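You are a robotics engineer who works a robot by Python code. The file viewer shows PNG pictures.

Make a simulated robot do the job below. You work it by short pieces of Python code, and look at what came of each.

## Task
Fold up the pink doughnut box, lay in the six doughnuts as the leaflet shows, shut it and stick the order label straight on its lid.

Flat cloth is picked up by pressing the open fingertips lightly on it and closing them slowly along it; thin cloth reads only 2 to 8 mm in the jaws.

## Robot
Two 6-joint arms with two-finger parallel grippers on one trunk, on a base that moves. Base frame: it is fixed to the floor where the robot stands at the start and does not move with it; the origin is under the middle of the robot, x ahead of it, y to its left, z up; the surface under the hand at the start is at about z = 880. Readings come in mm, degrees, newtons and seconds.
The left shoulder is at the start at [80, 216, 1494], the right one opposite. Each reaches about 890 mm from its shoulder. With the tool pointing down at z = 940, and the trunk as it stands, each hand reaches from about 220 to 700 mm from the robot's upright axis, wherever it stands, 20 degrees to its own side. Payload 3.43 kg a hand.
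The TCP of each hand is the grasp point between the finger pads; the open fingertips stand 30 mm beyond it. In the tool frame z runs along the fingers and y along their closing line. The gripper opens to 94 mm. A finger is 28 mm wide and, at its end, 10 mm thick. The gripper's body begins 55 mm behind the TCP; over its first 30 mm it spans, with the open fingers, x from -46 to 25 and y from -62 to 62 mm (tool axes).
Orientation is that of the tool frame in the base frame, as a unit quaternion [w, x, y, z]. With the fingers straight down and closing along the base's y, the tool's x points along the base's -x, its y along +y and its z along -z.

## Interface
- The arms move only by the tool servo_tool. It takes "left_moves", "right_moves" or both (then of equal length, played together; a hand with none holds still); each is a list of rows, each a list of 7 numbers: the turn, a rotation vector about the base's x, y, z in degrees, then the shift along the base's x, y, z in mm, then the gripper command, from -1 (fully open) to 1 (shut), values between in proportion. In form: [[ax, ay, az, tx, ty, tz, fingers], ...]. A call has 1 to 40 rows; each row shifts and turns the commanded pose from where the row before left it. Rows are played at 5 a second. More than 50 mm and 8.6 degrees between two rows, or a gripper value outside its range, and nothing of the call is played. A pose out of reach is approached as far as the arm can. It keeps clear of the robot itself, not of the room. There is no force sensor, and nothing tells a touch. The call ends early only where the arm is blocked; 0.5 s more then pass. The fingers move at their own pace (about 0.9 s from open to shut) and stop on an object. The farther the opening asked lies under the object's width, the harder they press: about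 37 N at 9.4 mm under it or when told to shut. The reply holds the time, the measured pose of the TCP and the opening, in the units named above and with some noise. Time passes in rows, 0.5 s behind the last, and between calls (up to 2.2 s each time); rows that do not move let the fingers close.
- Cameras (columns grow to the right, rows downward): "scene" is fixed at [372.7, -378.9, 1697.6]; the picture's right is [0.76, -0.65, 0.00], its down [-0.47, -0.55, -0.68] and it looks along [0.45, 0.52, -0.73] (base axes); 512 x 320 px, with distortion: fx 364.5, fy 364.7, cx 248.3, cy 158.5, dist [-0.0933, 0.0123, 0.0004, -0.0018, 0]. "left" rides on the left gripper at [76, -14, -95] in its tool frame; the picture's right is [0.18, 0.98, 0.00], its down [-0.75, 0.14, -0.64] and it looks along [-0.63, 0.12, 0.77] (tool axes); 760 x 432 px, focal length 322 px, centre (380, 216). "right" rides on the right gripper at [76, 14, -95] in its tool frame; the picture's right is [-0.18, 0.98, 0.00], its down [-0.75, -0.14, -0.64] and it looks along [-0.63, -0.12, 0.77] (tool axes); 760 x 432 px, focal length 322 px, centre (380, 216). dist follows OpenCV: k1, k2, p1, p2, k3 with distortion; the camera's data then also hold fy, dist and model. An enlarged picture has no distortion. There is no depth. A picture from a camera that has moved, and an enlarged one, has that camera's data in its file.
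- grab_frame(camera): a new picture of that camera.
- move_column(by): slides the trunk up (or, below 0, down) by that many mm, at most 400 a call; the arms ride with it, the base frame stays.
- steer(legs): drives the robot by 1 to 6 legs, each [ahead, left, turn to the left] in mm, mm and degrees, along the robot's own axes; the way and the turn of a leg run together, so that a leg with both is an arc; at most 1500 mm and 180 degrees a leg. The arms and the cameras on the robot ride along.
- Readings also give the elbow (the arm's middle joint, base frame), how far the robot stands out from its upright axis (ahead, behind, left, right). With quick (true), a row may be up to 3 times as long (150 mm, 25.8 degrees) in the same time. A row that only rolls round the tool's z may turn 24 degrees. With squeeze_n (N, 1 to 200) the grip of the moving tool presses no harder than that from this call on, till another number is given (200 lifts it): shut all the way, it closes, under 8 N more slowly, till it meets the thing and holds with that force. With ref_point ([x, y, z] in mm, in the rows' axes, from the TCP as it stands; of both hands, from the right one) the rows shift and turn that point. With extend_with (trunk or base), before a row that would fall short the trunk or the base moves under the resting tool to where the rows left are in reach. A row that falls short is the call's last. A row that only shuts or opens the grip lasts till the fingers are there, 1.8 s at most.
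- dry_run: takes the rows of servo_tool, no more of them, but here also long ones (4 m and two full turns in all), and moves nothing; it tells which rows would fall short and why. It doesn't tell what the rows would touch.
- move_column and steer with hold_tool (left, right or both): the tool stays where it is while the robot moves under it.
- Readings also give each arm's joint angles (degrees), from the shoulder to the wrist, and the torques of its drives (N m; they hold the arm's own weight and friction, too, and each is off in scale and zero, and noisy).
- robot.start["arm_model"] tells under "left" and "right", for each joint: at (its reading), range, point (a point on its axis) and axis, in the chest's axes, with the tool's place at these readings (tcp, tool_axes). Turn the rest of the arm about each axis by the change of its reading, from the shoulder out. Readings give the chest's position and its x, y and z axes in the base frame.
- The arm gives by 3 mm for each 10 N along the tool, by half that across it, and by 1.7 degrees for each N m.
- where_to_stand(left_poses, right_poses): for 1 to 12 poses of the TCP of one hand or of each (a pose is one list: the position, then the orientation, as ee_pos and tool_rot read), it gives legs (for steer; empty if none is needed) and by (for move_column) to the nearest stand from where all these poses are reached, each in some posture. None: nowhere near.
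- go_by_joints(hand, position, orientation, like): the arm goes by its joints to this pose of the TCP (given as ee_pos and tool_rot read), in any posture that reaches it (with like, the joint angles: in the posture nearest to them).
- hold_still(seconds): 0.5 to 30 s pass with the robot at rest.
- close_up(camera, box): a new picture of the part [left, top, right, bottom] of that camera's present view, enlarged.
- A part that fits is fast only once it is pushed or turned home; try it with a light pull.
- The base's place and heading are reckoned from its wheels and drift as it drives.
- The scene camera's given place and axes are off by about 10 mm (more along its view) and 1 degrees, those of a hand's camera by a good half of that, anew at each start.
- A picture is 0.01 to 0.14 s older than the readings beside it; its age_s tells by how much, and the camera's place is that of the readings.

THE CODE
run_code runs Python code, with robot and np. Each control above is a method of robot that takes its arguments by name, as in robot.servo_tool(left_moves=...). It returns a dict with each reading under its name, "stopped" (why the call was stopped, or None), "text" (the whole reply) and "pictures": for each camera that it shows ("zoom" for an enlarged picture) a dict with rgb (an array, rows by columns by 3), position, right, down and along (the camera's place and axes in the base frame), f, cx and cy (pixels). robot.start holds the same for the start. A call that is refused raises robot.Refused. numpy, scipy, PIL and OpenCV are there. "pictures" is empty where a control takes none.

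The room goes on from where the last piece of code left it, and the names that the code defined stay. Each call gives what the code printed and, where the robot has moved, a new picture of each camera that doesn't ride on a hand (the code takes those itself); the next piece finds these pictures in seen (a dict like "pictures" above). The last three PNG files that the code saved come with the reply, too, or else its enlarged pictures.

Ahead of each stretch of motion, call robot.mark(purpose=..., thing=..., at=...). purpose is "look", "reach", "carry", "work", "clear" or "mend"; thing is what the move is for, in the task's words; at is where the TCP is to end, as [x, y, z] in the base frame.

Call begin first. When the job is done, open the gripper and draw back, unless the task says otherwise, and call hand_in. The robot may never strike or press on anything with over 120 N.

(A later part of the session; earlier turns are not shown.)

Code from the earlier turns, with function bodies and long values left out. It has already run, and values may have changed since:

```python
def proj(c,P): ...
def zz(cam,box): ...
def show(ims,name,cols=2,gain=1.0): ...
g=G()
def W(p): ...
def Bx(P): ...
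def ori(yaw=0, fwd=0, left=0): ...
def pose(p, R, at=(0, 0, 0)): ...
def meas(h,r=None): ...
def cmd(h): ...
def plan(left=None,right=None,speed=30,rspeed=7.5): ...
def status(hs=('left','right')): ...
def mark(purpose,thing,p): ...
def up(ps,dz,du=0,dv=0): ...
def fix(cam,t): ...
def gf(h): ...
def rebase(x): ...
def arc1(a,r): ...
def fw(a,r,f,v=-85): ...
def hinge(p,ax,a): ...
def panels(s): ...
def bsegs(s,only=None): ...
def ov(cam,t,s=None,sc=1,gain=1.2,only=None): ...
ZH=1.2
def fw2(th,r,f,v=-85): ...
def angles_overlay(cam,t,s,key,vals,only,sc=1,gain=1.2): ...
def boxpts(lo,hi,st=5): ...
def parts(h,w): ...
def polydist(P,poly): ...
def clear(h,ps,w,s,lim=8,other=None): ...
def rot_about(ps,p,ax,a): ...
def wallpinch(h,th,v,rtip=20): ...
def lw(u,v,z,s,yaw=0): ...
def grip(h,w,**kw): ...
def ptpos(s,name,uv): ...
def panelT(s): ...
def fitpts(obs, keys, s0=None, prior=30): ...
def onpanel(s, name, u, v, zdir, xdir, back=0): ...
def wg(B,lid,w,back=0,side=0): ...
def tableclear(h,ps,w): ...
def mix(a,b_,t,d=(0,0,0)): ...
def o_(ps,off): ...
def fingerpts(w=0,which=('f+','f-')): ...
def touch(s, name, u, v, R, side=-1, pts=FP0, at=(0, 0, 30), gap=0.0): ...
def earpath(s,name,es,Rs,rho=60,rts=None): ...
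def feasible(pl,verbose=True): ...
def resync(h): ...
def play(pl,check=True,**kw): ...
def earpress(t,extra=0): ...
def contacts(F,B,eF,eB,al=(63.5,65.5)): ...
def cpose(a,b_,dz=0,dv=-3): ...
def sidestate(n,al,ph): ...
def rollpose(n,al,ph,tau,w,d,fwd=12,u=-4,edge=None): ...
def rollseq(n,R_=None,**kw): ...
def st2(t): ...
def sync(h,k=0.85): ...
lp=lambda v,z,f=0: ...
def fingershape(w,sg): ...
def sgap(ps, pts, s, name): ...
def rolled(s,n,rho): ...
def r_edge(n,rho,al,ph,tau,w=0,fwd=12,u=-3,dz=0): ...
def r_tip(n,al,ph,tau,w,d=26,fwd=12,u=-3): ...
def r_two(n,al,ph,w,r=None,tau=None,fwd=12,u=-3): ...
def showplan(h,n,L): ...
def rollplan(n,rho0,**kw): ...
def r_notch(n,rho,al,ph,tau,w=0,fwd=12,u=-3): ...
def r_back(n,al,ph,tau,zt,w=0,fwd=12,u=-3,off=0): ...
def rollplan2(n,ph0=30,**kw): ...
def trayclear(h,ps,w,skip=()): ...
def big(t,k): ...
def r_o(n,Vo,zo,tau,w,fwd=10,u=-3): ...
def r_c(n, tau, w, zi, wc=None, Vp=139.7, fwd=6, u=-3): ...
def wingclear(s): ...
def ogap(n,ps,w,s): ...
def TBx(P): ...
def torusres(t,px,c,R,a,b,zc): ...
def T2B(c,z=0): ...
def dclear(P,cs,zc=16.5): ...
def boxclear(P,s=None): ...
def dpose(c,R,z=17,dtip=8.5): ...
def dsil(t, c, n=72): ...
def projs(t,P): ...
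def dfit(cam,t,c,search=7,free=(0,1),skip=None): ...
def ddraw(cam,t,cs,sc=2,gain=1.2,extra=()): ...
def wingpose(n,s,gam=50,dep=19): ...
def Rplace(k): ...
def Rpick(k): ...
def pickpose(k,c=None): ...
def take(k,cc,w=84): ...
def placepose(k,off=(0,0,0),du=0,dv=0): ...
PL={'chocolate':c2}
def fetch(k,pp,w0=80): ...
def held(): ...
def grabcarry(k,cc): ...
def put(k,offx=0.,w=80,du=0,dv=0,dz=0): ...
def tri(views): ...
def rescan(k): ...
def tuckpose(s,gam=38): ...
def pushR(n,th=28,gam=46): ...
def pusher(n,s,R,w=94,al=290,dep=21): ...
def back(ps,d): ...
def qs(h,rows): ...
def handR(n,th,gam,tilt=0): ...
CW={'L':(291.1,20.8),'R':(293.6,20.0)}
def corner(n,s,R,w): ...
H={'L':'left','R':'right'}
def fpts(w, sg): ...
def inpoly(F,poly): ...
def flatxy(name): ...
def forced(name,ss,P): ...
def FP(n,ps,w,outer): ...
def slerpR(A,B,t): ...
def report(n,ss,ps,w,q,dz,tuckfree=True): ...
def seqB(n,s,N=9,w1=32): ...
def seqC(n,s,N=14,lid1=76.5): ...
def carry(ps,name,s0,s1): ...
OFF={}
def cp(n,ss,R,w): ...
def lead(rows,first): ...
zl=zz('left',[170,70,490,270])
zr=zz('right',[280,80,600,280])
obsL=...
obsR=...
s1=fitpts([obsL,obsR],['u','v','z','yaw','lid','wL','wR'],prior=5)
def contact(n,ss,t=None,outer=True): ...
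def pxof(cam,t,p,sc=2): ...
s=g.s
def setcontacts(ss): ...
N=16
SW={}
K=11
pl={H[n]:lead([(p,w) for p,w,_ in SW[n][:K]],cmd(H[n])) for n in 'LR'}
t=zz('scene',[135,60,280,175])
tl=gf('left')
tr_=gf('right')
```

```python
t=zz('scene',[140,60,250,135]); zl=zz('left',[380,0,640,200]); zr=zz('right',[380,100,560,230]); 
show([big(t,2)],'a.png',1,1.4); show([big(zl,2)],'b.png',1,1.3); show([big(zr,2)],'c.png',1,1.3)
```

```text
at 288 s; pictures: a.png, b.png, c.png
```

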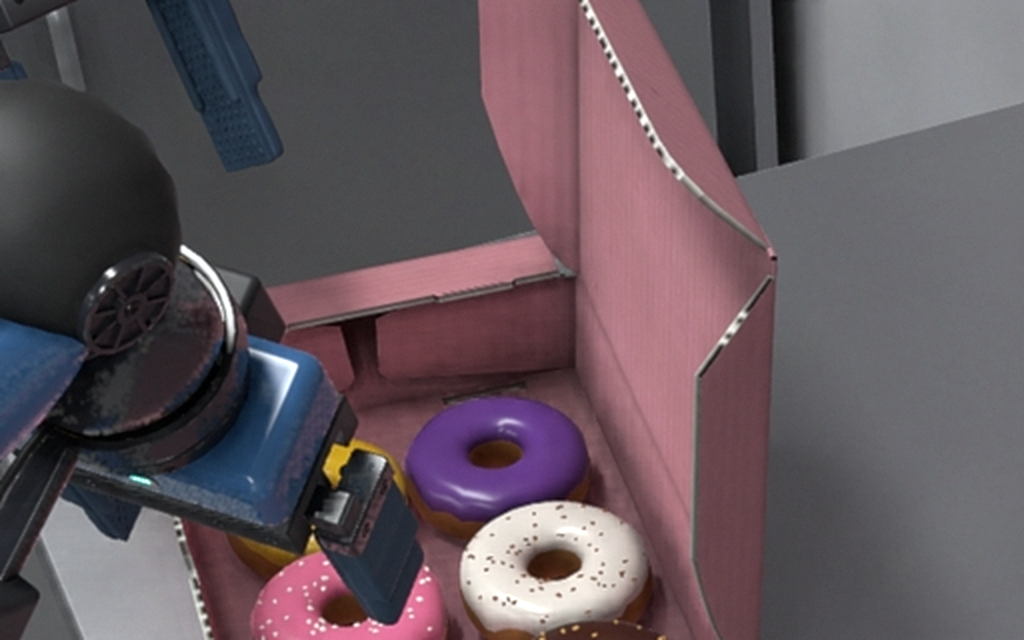

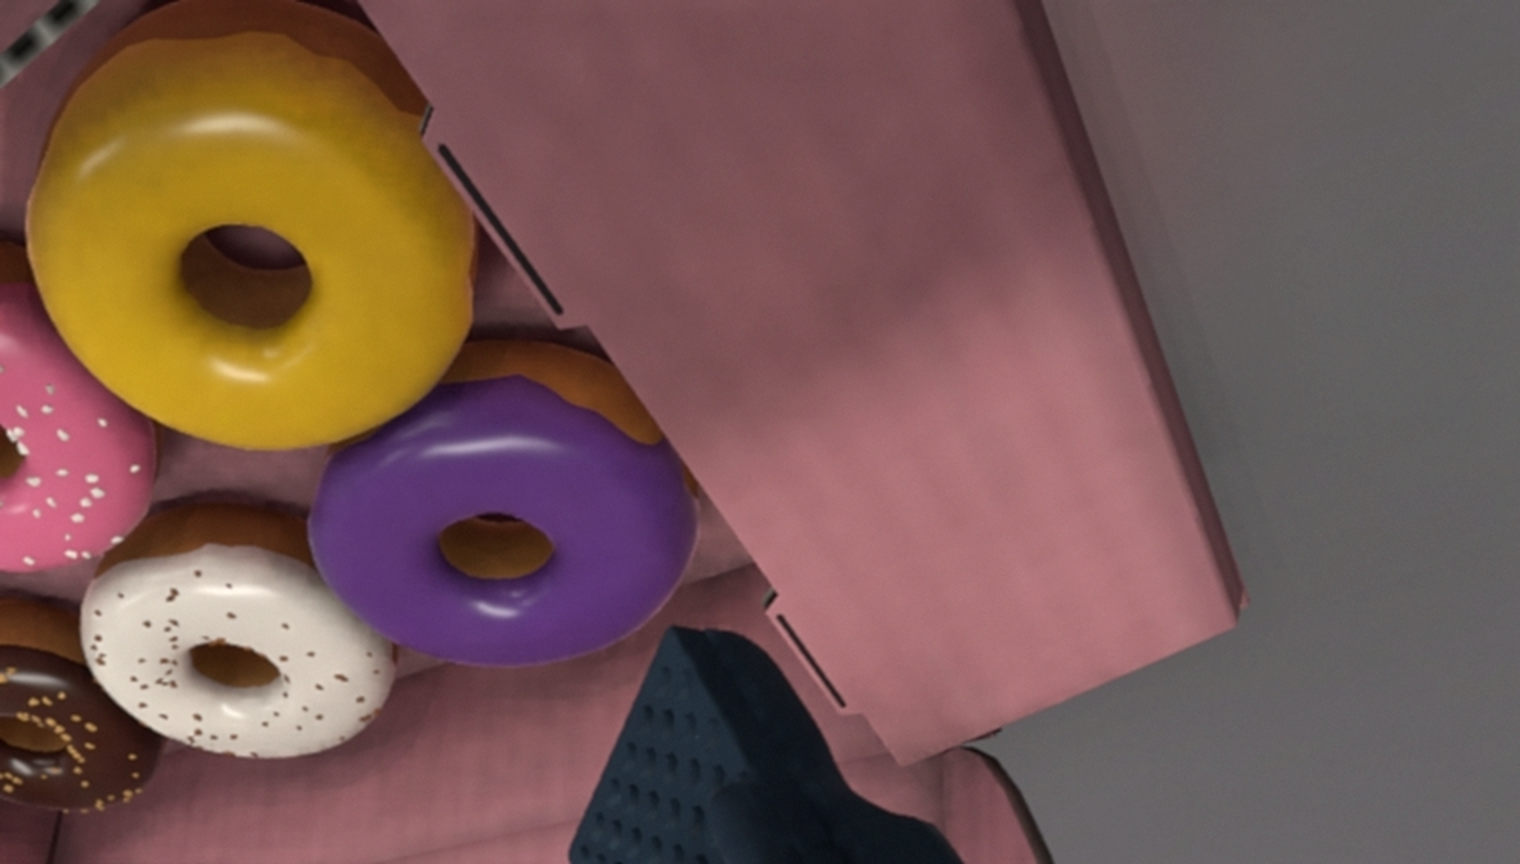

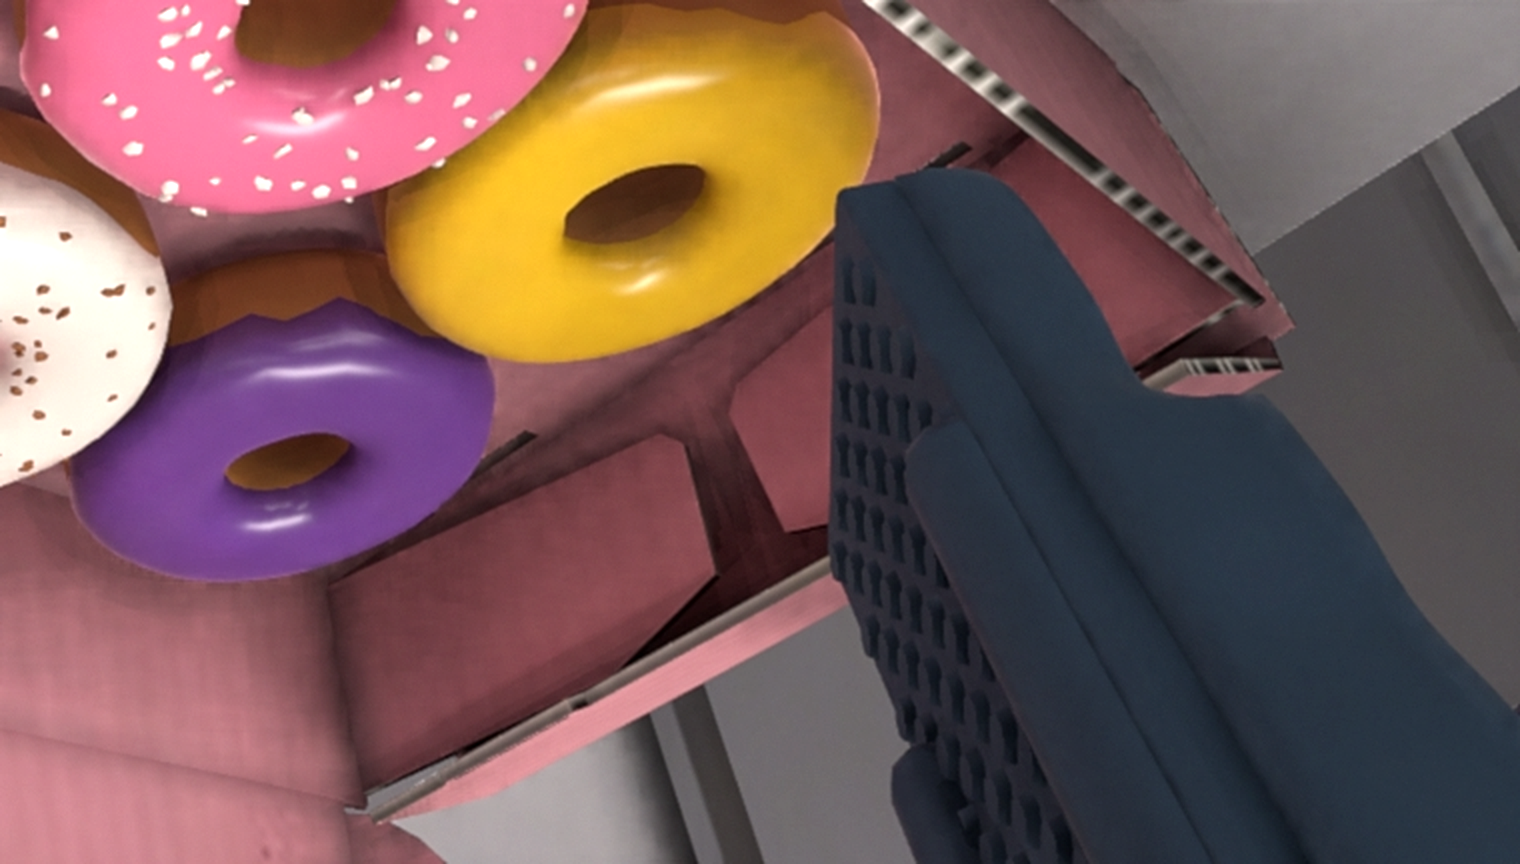

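```python
tl=gf('left'); tr_=gf('right'); ts=zz('scene',[130,25,290,180])
s2={**g.s,'lid':3,'wL':51,'wR':51,'sL':68,'tL':55,'iL':55,'u':-3}
show([ov('left',tl,s2,sc=2)],'a.png',1); show([ov('right',tr_,s2,sc=2)],'b.png',1); show([ov('scene',ts,s2,sc=3,gain=1.4)],'c.png',1)
```

```text
at 288 s; pictures: a.png, b.png, c.png
```

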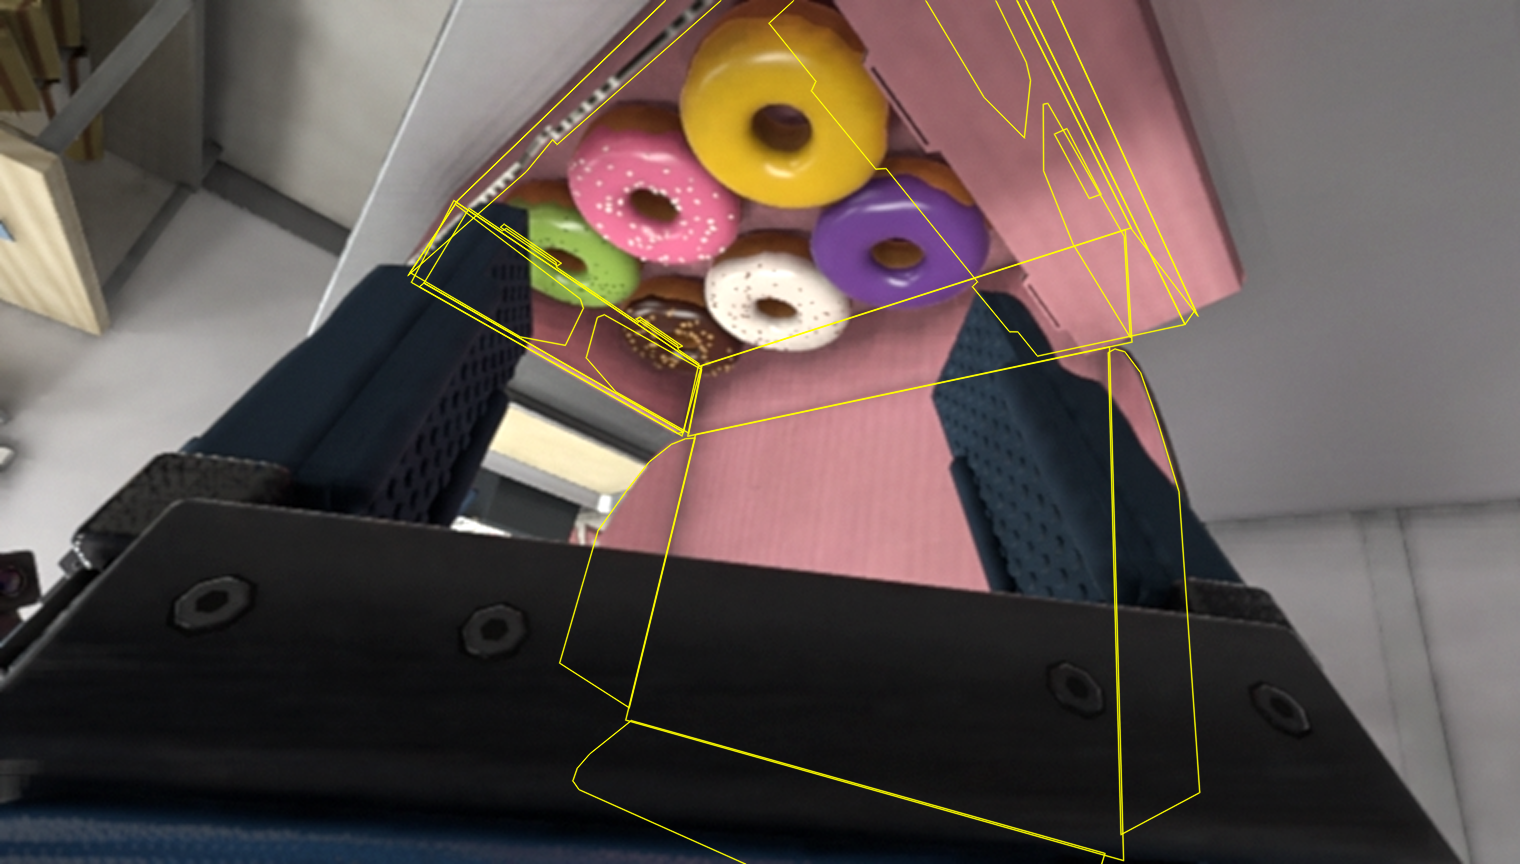

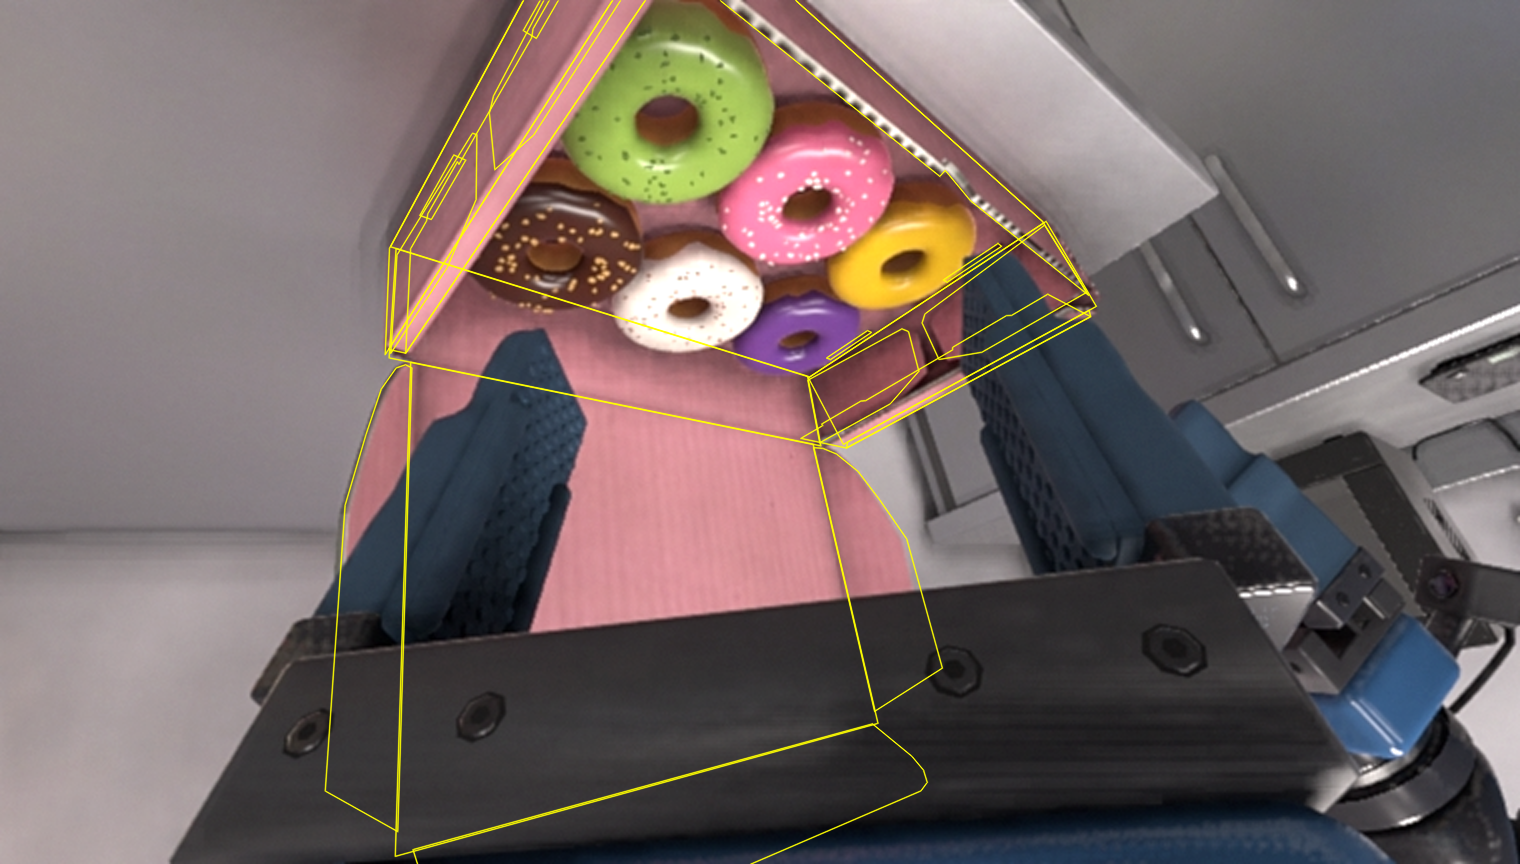

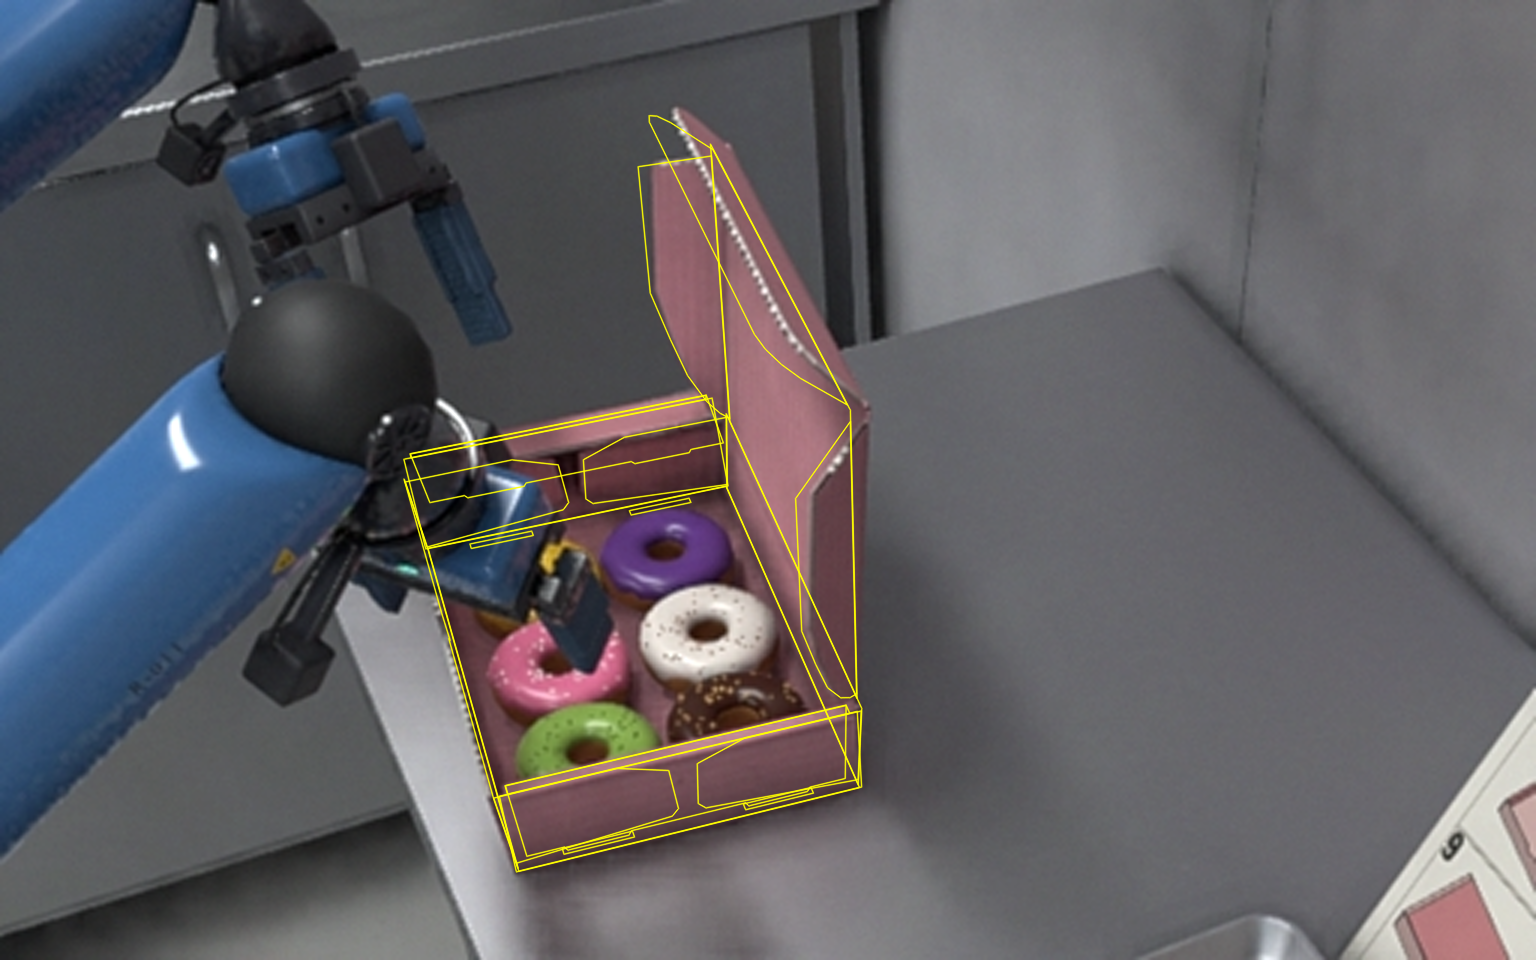

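```python
obsL=('left',zl,2,[('sL',(90.5,189.5),(1247,600)),('iL',(86.5,195.7),(1237,625)),('iL',(83.6,246.8),(902,765)),('iL',(63,249.5),(843,713)),('iL',(31.5,249.5),(766,607)),('iL',(-31.5,249.5),(560,328)),('iL',(-63,249.5),(421,137))])
obsR=('right',zr,2,[('eBL',(124.3,218),(716,575)),('eBL',(96.5,218),(685,447)),('eFL',(-96.5,218),(730,410)),('eFL',(-124.3,218),(790,530)),('F',(-142,133.5),(1258,302)),('sL',(-90.5,189.5),(1293,325)),('iL',(-86.5,195.7),(1280,368)),('iL',(-83.6,246.8),(1185,364)),('iL',(83.6,246.8),(370,815))])
obsS=('scene',ts,3,[('lid',(317.5,-125.5),(868,408)),('lid',(317.5,125.5),(729,145)),('wL',(295.5,169),(652,165)),('wR',(295.5,-169),(815,492)),('sR',(90.5,-135.7),(861,787)),('sR',(-90.5,-135.7),(515,871)),('tuck',(364.8,100),(676,112))])
s3=fitpts([obsL,obsR,obsS],['u','v','yaw','lid','wL','wR','tuck','sL','tL','iL','eBL','eFL','F','B'],{**s2,'sL':52,'lid':-1})
show([ov('left',zl,s3),ov('right',zr,s3)],'a.png',1); show([ov('scene',ts,s3,sc=2,gain=1.4)],'c.png',1)
```

```text
{'u': -3.98, 'v': -0.87, 'yaw': 0.09, 'lid': -0.53, 'wL': 54.21, 'wR': 50.96, 'tuck': 45.28, 'sL': 48.22, 'tL': 57.93, 'iL': 56.88, 'eBL': 83.68, 'eFL': 83.71, 'F': 85.89, 'B': 85.54} res [ 0.   0.8 -0.7 -0.2 -0.1 -0.5 -0.1 -0.6 -0.1 -0.4  0.2 -0.3  0.2 -0.1  0.3  0.3 -0.4 -0.2  0.2  0.6 -0.6  0.7 -0.2  1.5  0.3  0.3  0.3 -0.4  0.2  0.6  0.1
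  1.4  1.7 -0.1 -0.3 -1.1 -0.4 -0.4 -0.1  0.3 -0.2  0.7  0.2  1.3 -0.1 -0.1]
at 288 s; pictures: a.png, c.png
```

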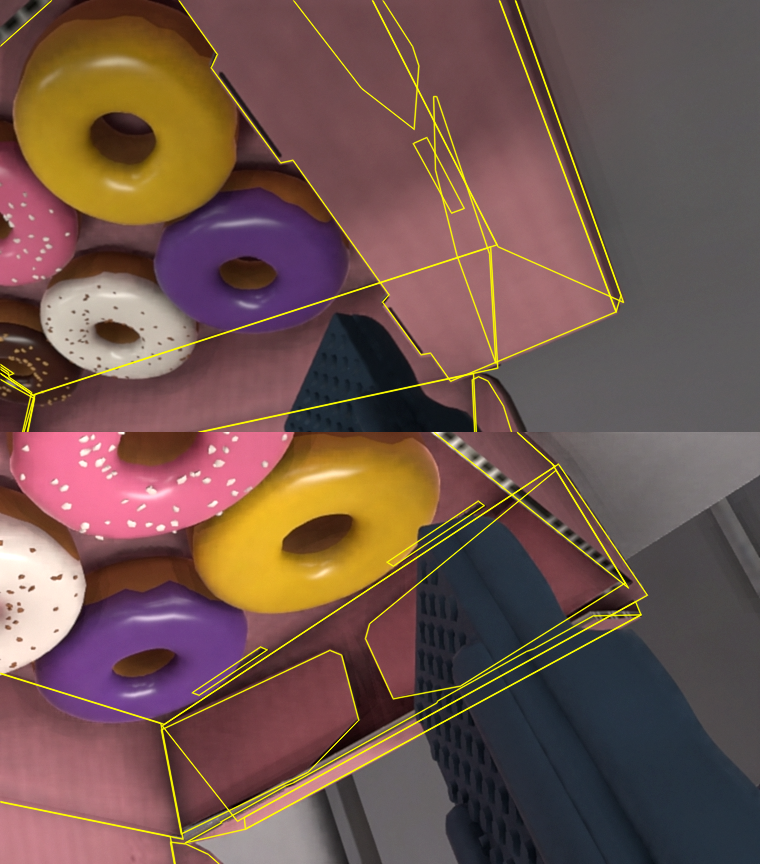

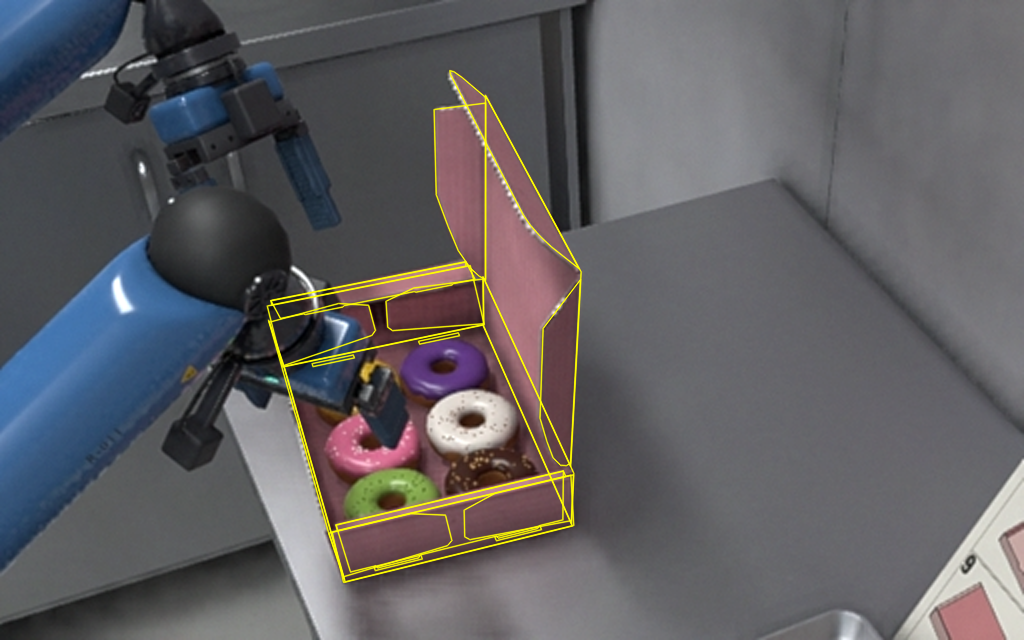

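```python
import linecache
ks=[k for k in linecache.cache if str(k).startswith('code')]
print(len(ks))
import re
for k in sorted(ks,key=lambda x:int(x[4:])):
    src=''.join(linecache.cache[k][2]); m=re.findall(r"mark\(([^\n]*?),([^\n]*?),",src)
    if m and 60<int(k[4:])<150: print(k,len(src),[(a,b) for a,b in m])
```

```text
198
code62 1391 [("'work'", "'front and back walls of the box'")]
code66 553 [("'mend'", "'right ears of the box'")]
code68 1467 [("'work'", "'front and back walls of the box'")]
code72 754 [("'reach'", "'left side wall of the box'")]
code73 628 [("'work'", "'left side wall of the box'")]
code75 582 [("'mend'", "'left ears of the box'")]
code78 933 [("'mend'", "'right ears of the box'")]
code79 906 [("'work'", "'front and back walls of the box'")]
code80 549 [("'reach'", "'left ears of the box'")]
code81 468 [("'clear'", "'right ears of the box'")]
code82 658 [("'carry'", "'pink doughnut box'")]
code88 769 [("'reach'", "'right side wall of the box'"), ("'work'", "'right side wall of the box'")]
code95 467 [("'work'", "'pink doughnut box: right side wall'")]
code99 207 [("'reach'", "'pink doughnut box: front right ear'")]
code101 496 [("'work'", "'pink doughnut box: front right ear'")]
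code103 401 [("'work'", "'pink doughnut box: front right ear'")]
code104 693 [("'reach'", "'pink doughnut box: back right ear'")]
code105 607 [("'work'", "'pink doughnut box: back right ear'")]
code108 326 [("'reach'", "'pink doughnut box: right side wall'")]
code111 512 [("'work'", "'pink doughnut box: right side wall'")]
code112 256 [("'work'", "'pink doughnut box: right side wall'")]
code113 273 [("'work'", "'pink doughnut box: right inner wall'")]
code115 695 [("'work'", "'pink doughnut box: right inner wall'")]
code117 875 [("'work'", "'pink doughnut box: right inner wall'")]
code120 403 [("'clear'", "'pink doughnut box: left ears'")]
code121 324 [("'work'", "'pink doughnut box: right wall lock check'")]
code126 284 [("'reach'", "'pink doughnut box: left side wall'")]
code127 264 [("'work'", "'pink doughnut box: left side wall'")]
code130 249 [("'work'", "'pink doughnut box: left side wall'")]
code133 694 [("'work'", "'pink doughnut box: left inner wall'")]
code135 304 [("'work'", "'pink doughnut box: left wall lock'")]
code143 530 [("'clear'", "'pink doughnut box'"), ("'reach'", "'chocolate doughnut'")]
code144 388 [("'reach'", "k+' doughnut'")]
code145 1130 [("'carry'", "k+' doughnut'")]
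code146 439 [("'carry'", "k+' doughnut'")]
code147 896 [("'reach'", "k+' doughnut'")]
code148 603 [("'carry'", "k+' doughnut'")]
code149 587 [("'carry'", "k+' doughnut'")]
at 288 s; pictures: none, as the robot has not moved
```

```python
rebase([-4.0,-0.9,0.1]); g.s.update({k:s3[k] for k in ['lid','wL','wR','tuck','sL','tL','iL','eBL','eFL','F','B']}); s=g.s
print(PL)
za=zz('left',[240,0,520,200]); zb=zz('right',[220,0,500,200])
show([big(za,2)],'a.png',1,1.2); show([big(zb,2)],'b.png',1,1.0)
```

```text
{'chocolate': array([ 38.5 , -77.91,  15.5 ]), 'white': array([40.3,  2. , 15.5]), 'purple': array([36.06, 78.9 , 15.5 ]), 'green': array([-40.5, -79.3,  15.5]), 'pink': array([-37. ,   0. ,  15.5]), 'yellow': array([-39.58,  80.52,  15.5 ])}
at 288 s; pictures: a.png, b.png
```

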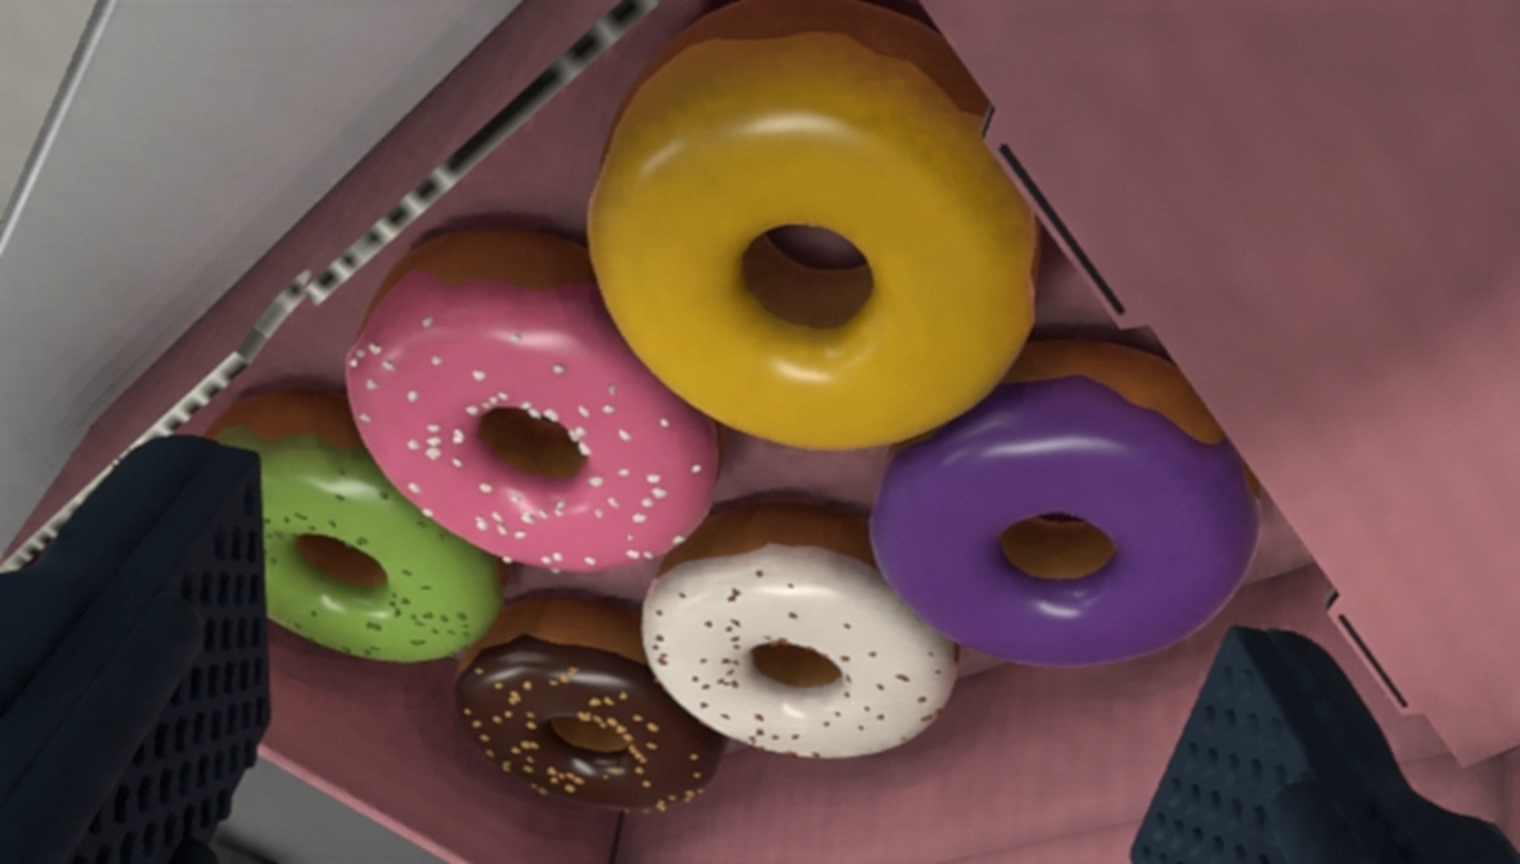

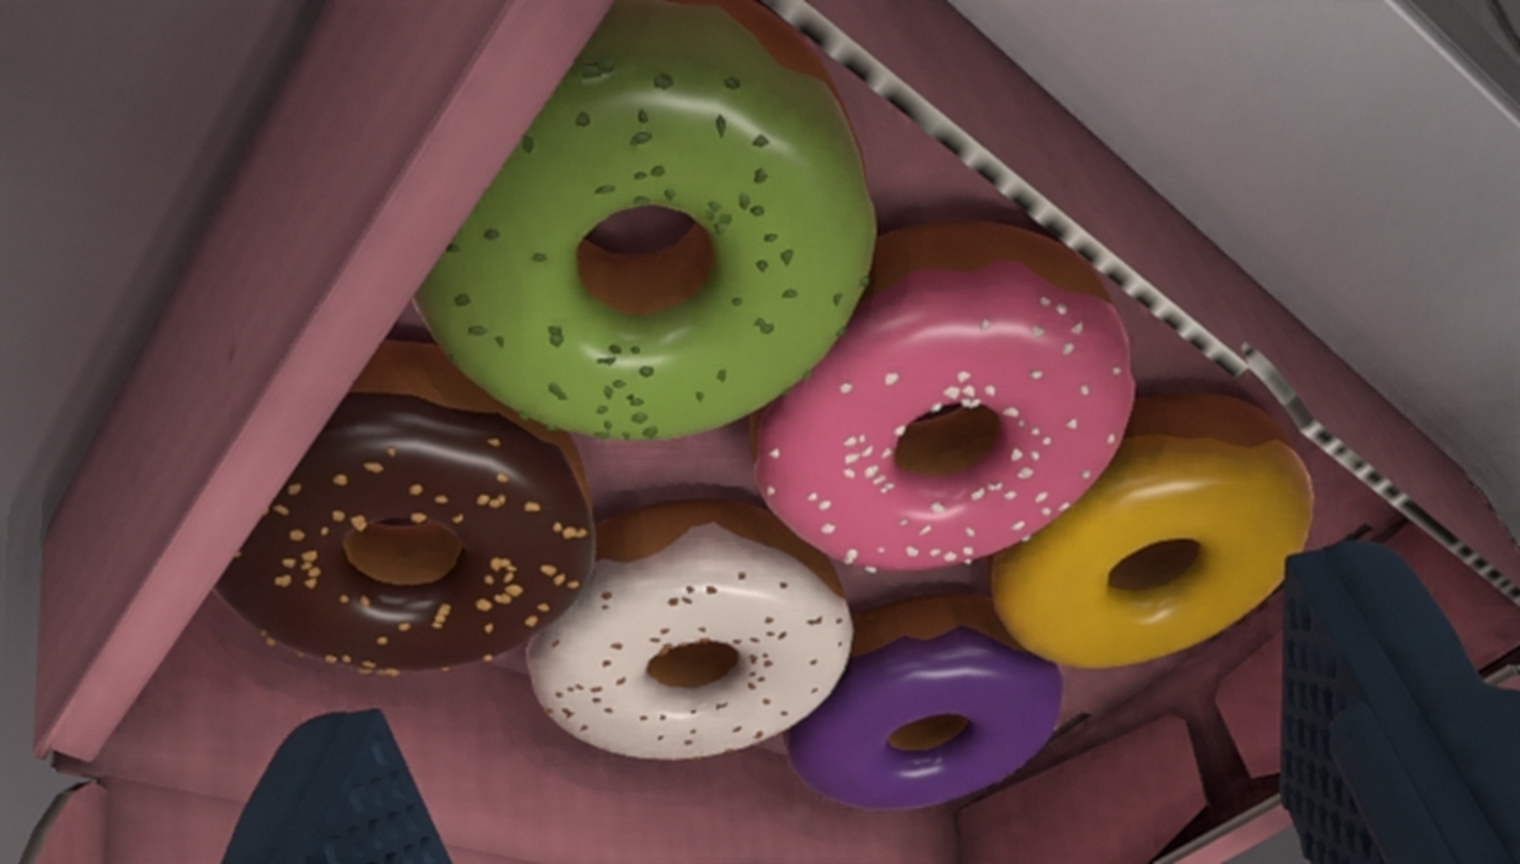

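```python
HL={'yellow':(808,276),'purple':(1058,546),'pink':(535,443),'white':(796,663),'green':(343,562),'chocolate':(590,733)}
HR={'yellow':(1155,568),'purple':(928,732),'pink':(948,440),'white':(692,663),'green':(645,260),'chocolate':(402,552)}
DP={}
for k in HL:
    P,res=tri([('left',za,2,HL[k]),('right',zb,2,HR[k])]); p=Bx(P); c=np.array([p[0],p[1],16.5])
    cam,t=('left',za) if p[1]>-30 else ('right',zb)
    c2,n_,e=dfit(cam,t,c,4); DP[k]=c2; print(k,p.round(1),res,c2.round(1),n_,e)
show([ddraw('left',za,DP.values(),1),ddraw('right',zb,DP.values(),1)],'a.png',1)
```

```text
yellow [-38.3  60.1  23.4] [0.5, 0.5] [-38.5  59.3  16.5] 36 0.49
purple [37.2 61.  23. ] [0.1, 0.1] [37.5 60.3 16.5] 41 0.61
pink [-39.3 -13.2  23.2] [0.1, 0.1] [-40.2 -14.7  16.5] 41 0.45
white [ 42.3 -14.1  22.9] [0.1, 0.1] [ 42.2 -14.2  16.5] 34 0.54
green [-40.1 -86.5  23.9] [0.0, 0.0] [-39.  -84.9  16.5] 40 0.34
chocolate [ 39.3 -87.3  23.6] [0.1, 0.1] [ 38.8 -87.4  16.5] 46 0.59
at 288 s; pictures: a.png
```

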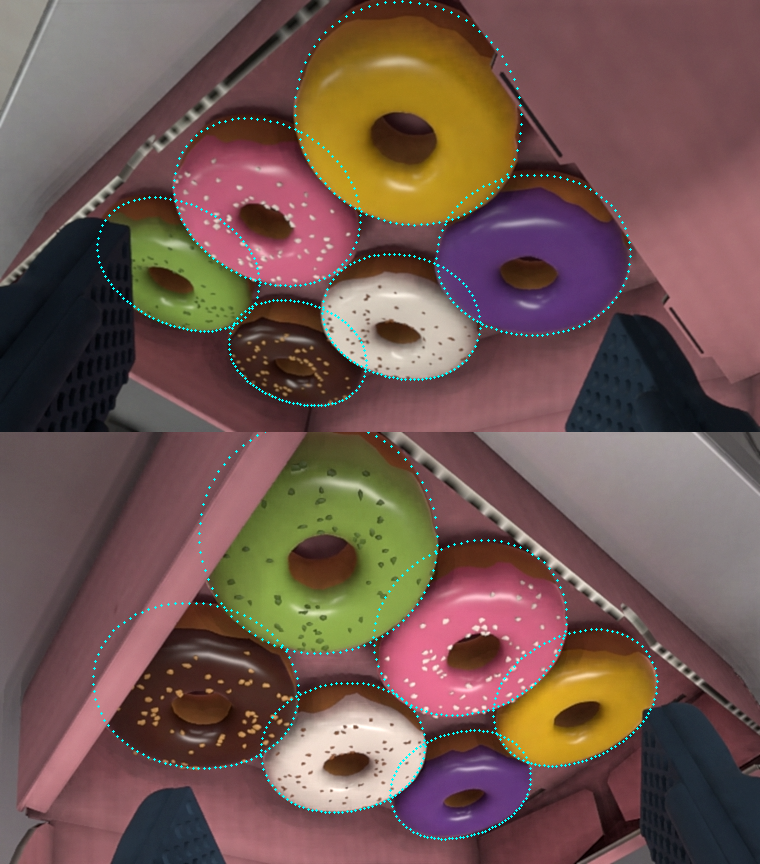

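```python
def edgepts(poly,step=1.5):
    return np.vstack([np.linspace(poly[i],poly[(i+1)%len(poly)],max(2,int(np.linalg.norm(poly[i]-poly[(i+1)%len(poly)])/step))) for i in range(len(poly))])
def facepts(s,name,step=3):
    xy=flatxy(name); X,Y=np.meshgrid(np.arange(xy[:,0].min(),xy[:,0].max(),step),np.arange(xy[:,1].min(),xy[:,1].max(),step)); F=np.c_[X.ravel(),Y.ravel()]; F=F[inpoly(F,xy)]
    return np.vstack([(np.c_[F,np.full(len(F),ZH),np.ones(len(F))]@panelT(s)[name].T)[:,:3],edgepts(panels(s)[name])])
def flapgap(al,ph,ear=None):
    ss={**g.s,'sL':al,'tL':ph/2,'iL':ph/2}
    e=ear or max(84,np.interp(al,[65,90],[78,89.5])); ss['eFL']=ss['eBL']=e
    pn=panels(ss); T=panelT(ss)['iL']; Ti=np.linalg.inv(T)
    E=np.vstack([edgepts(pn[k]) for k in('eFL','eBL')]); Q=(np.c_[E,np.ones(len(E))]@Ti.T)[:,:3]; ok=inpoly(Q[:,:2],flatxy('iL'))
    ge=(Q[ok,2]-ZH).min()-2.5 if ok.any() else 99
    P=facepts(ss,'iL'); gd=dclear(P,[DP['yellow'],DP['purple']])-1.25
    gw=polydist(P,pn['wL']).min()-1.25
    tip=(T@[40,249.5,ZH,1])[:3]
    return ge,gd,gw,tip
for al in (48,55,62,70,76,80,84,87,90,93):
    print(al,' | '.join('%d: e%.0f d%.0f w%.0f'%(ph,*flapgap(al,ph)[:3]) for ph in (105,115,125,135,145,155,165)))
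```

```text
48 105: e7 d47 w-2 | 115: e1 d38 w1 | 125: e-4 d31 w6 | 135: e-10 d24 w13 | 145: e-16 d20 w19 | 155: e-21 d20 w25 | 165: e-26 d23 w30
55 105: e5 d41 w-2 | 115: e0 d32 w2 | 125: e-4 d25 w7 | 135: e-9 d19 w13 | 145: e-14 d16 w18 | 155: e-19 d17 w23 | 165: e-23 d21 w27
62 105: e4 d34 w-0 | 115: e0 d26 w3 | 125: e-4 d19 w7 | 135: e-8 d13 w12 | 145: e-12 d11 w16 | 155: e-15 d14 w20 | 165: e-19 d20 w22
70 105: e3 d27 w1 | 115: e1 d19 w3 | 125: e-3 d12 w7 | 135: e-6 d7 w10 | 145: e-9 d7 w13 | 155: e-11 d11 w15 | 165: e-13 d19 w17
76 105: e3 d22 w1 | 115: e1 d14 w3 | 125: e-1 d7 w5 | 135: e-3 d2 w8 | 145: e-5 d4 w10 | 155: e-7 d10 w11 | 165: e-9 d18 w11
80 105: e4 d19 w1 | 115: e2 d11 w3 | 125: e0 d3 w4 | 135: e-2 d-1 w6 | 145: e-3 d2 w7 | 155: e-5 d9 w8 | 165: e-6 d18 w8
84 105: e4 d16 w1 | 115: e3 d7 w2 | 125: e1 d0 w3 | 135: e0 d-3 w4 | 145: e-1 d1 w5 | 155: e-2 d9 w5 | 165: e-3 d18 w5
87 105: e4 d13 w0 | 115: e3 d5 w1 | 125: e3 d-2 w2 | 135: e2 d-5 w2 | 145: e1 d0 w2 | 155: e0 d9 w3 | 165: e-0 d18 w3
90 105: e9 d11 w-0 | 115: e4 d3 w0 | 125: e4 d-5 w0 | 135: e3 d-7 w1 | 145: e3 d-0 w1 | 155: e2 d9 w1 | 165: e2 d18 w2
93 105: e17 d8 w0 | 115: e11 d0 w0 | 125: e8 d-7 w1 | 135: e6 d-9 w1 | 145: e5 d-0 w2 | 155: e5 d9 w2 | 165: e4 d18 w2
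at 288 s; pictures: none, as the robot has not moved
```

```python
g.s.update(eFL=84,eBL=84)
Lw=[r_two('L',48,115,41,r=42),r_two('L',60,113,41,r=43),r_two('L',71,115,40,r=44),r_two('L',78,121,38,r=44),r_two('L',80,130,35,r=42),r_two('L',82,140,32,r=38),r_two('L',86,150,29,tau=11)]
showplan('left','L',Lw)
for ps,w,ss in Lw:
    P=fingershape(w,-1)@ps[1].T+ps[0]; T=np.linalg.inv(panelT(ss)['iL']); Q=(np.c_[P,np.ones(len(P))]@T.T)[:,:3]; i=np.argmax(np.where(inpoly(Q[:,:2],flatxy('iL')),Q[:,2],-99))
    print('flap d %.0f'%(Q[i,1]-195.7),'dough %.0f'%dclear(P,DP.values()),'table %.0f'%(fingershape(w,1)@ps[1].T+ps[0])[:,2].min())
old=[r_two('L',89,100,39,r=45)]+[r_two('L',90.5,ph,w,tau=t) for ph,w,t in((113,36,13),(126,32,11),(138,30,11),(147,29,11))]
showplan('left','L',old)
```

```text
48 115 tau 46 41 P [136.4  61. ] O [164.8  31.5] [ 68.  46. -94.] 0.0 ['hands 236'] body z 62
60 113 tau 35 41 P [124.9  61.2] O [158.5  37.7] [ 79.  37. -92.] 0.0 ['hands 224'] body z 82
71 115 tau 21 40 P [113.9  56.7] O [151.3  42.4] [ 89.  23. -90.] 0.0 ['hands 198'] body z 103
78 121 tau 9 38 P [109.   50.2] O [146.4  43.9] [ 92.  11. -88.] 0.0 ['hands 176'] body z 115
80 130 tau 4 35 P [110.5  44.6] O [145.4  42.1] [ 93.   5. -87.] 0.0 ['hands 169'] body z 117
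82 140 tau 0 32 P [112.2  38.7] O [144.2  38.4] [ 92.   1. -86.] 0.0 ['hands 163'] body z 116
86 150 tau 11 29 P [110.1  26.1] O [138.6  20.5] [ 88.  13. -84.] 0.0 ['hands 178'] body z 90
flap d 38 dough 51 table 24
flap d 37 dough 42 table 31
flap d 37 dough 32 table 37
flap d 35 dough 23 table 40
flap d 34 dough 20 table 39
flap d 33 dough 17 table 36
flap d 41 dough 11 table 17
89 100 tau 18 39 P [101.3  57.9] O [138.5  46.2] [ 91.  19. -90.] 0.0 ['hands 180'] body z 110
90 113 tau 13 36 P [102.1  49.8] O [137.2  41.7] [ 91.  15. -88.] 0.0 ['hands 174'] body z 110
90 126 tau 11 32 P [105.7  43.8] O [137.1  37.7] [ 91.  12. -87.] 0.0 ['hands 173'] body z 107
90 138 tau 11 30 P [107.8  36.4] O [137.2  30.7] [ 90.  12. -86.] 0.0 ['hands 175'] body z 100
90 147 tau 11 29 P [108.8  28.5] O [137.3  23. ] [ 88.  13. -85.] 0.0 ['hands 177'] body z 92
at 288 s; pictures: none, as the robot has not moved
```

```python
s=g.s
a0=r_two('L',48,115,44,r=42); preL=back(a0[0],38)
hold=pose([-4,-132.6,37],ori(0,8,0),(0,0,30)); preR=up(hold,30)
cl=cmd('left')
pl=plan(left=[(mix(cl,preL,0.55,(0,8,14)),62),(preL,48)],right=[(preR,28)],speed=30,rspeed=8)
feasible(pl)
for (pa,wa),(pb,wb) in zip(pl['left'],pl['right']): print(pa[0].round(),round(wa),clear('left',pa,wa,s,20),pb[0].round(),round(wb),clear('right',pb,wb,s,20,('left',pa,wa)))
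print(clear('right',hold,9,s,20),clear('left',a0[0],44,s,20))
```

```text
left 8 rows; ik err 0.0 margin 8 min [  13    2    0   75   32 -107  -53] max [  24   15    0  109   44 -100  -22]
right 8 rows; ik err 0.0 margin 19 min [-21  -5   0  95  -4 -96 -17] max [-17   8   0 118  15 -92  27]
[-68. 131. 158.] 82 [] [ -68. -118.  158.] 80 ['hands 139']
[-61. 143. 152.] 76 [] [ -59. -120.  149.] 73 ['hands 154']
[-53. 154. 147.] 70 [] [ -51. -122.  140.] 66 ['hands 171']
[-46. 165. 142.] 64 [] [ -42. -124.  132.] 58 ['hands 189']
[-39. 174. 132.] 60 [] [ -34. -126.  123.] 51 ['hands 205']
[-32. 181. 120.] 56 [] [ -25. -129.  114.] 43 ['hands 215']
[-24. 188. 107.] 52 [] [ -17. -131.  105.] 36 ['hands 225']
[-17. 195.  95.] 48 [] [  -8. -133.   97.] 28 ['f+~sR 19', 'f+~tR 14', 'f+~iR 14', 'f-~sR 14', 'f-~tR 14', 'f-~iR 19', 'hands 233']
['f+~eFR 4', 'f+~eBR 4', 'f+~sR 6', 'f+~tR 0', 'f+~iR 0', 'f-~eFR 3', 'f-~eBR 3', 'f-~sR 0', 'f-~tR 0', 'f-~iR 6'] ['f+~sL 0', 'f+~tL 1', 'f+~iL 6', 'f-~eFL 15', 'f-~eBL 19', 'f-~iL -0']
at 288 s; pictures: none, as the robot has not moved
```

```python
mark('mend','left side wall of the doughnut box',a0[0][0])
play(pl); status(); print(sync('left'),sync('right'))
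t=zz('scene',[135,60,280,175]); tl=gf('left'); tr_=gf('right')
show([ov('scene',t,sc=2)],'a.png',1); show([ov('left',tl,sc=2)],'b.png',1,1.0); show([ov('right',tr_,sc=2)],'c.png',1,1.0)
```

```text
left tcp [-18.9 195.3  95.2] err [-1.7  0.1  0.5] rot err [-0.3  0.3  0.3] w 47.7 q [24, 15, 0, 75, 45, -100, -22]
right tcp [  -8.5 -132.2   97.5] err [-0.3  0.4  0.7] rot err [-0.1 -0.1 -0.2] w 28.5 q [-21, 8, 0, 96, -4, -97, 28]
[-2.4  0.4  0.4] [ 0.1 -0.1  1. ]
at 290 s; pictures: scene, a.png, b.png, c.png
```

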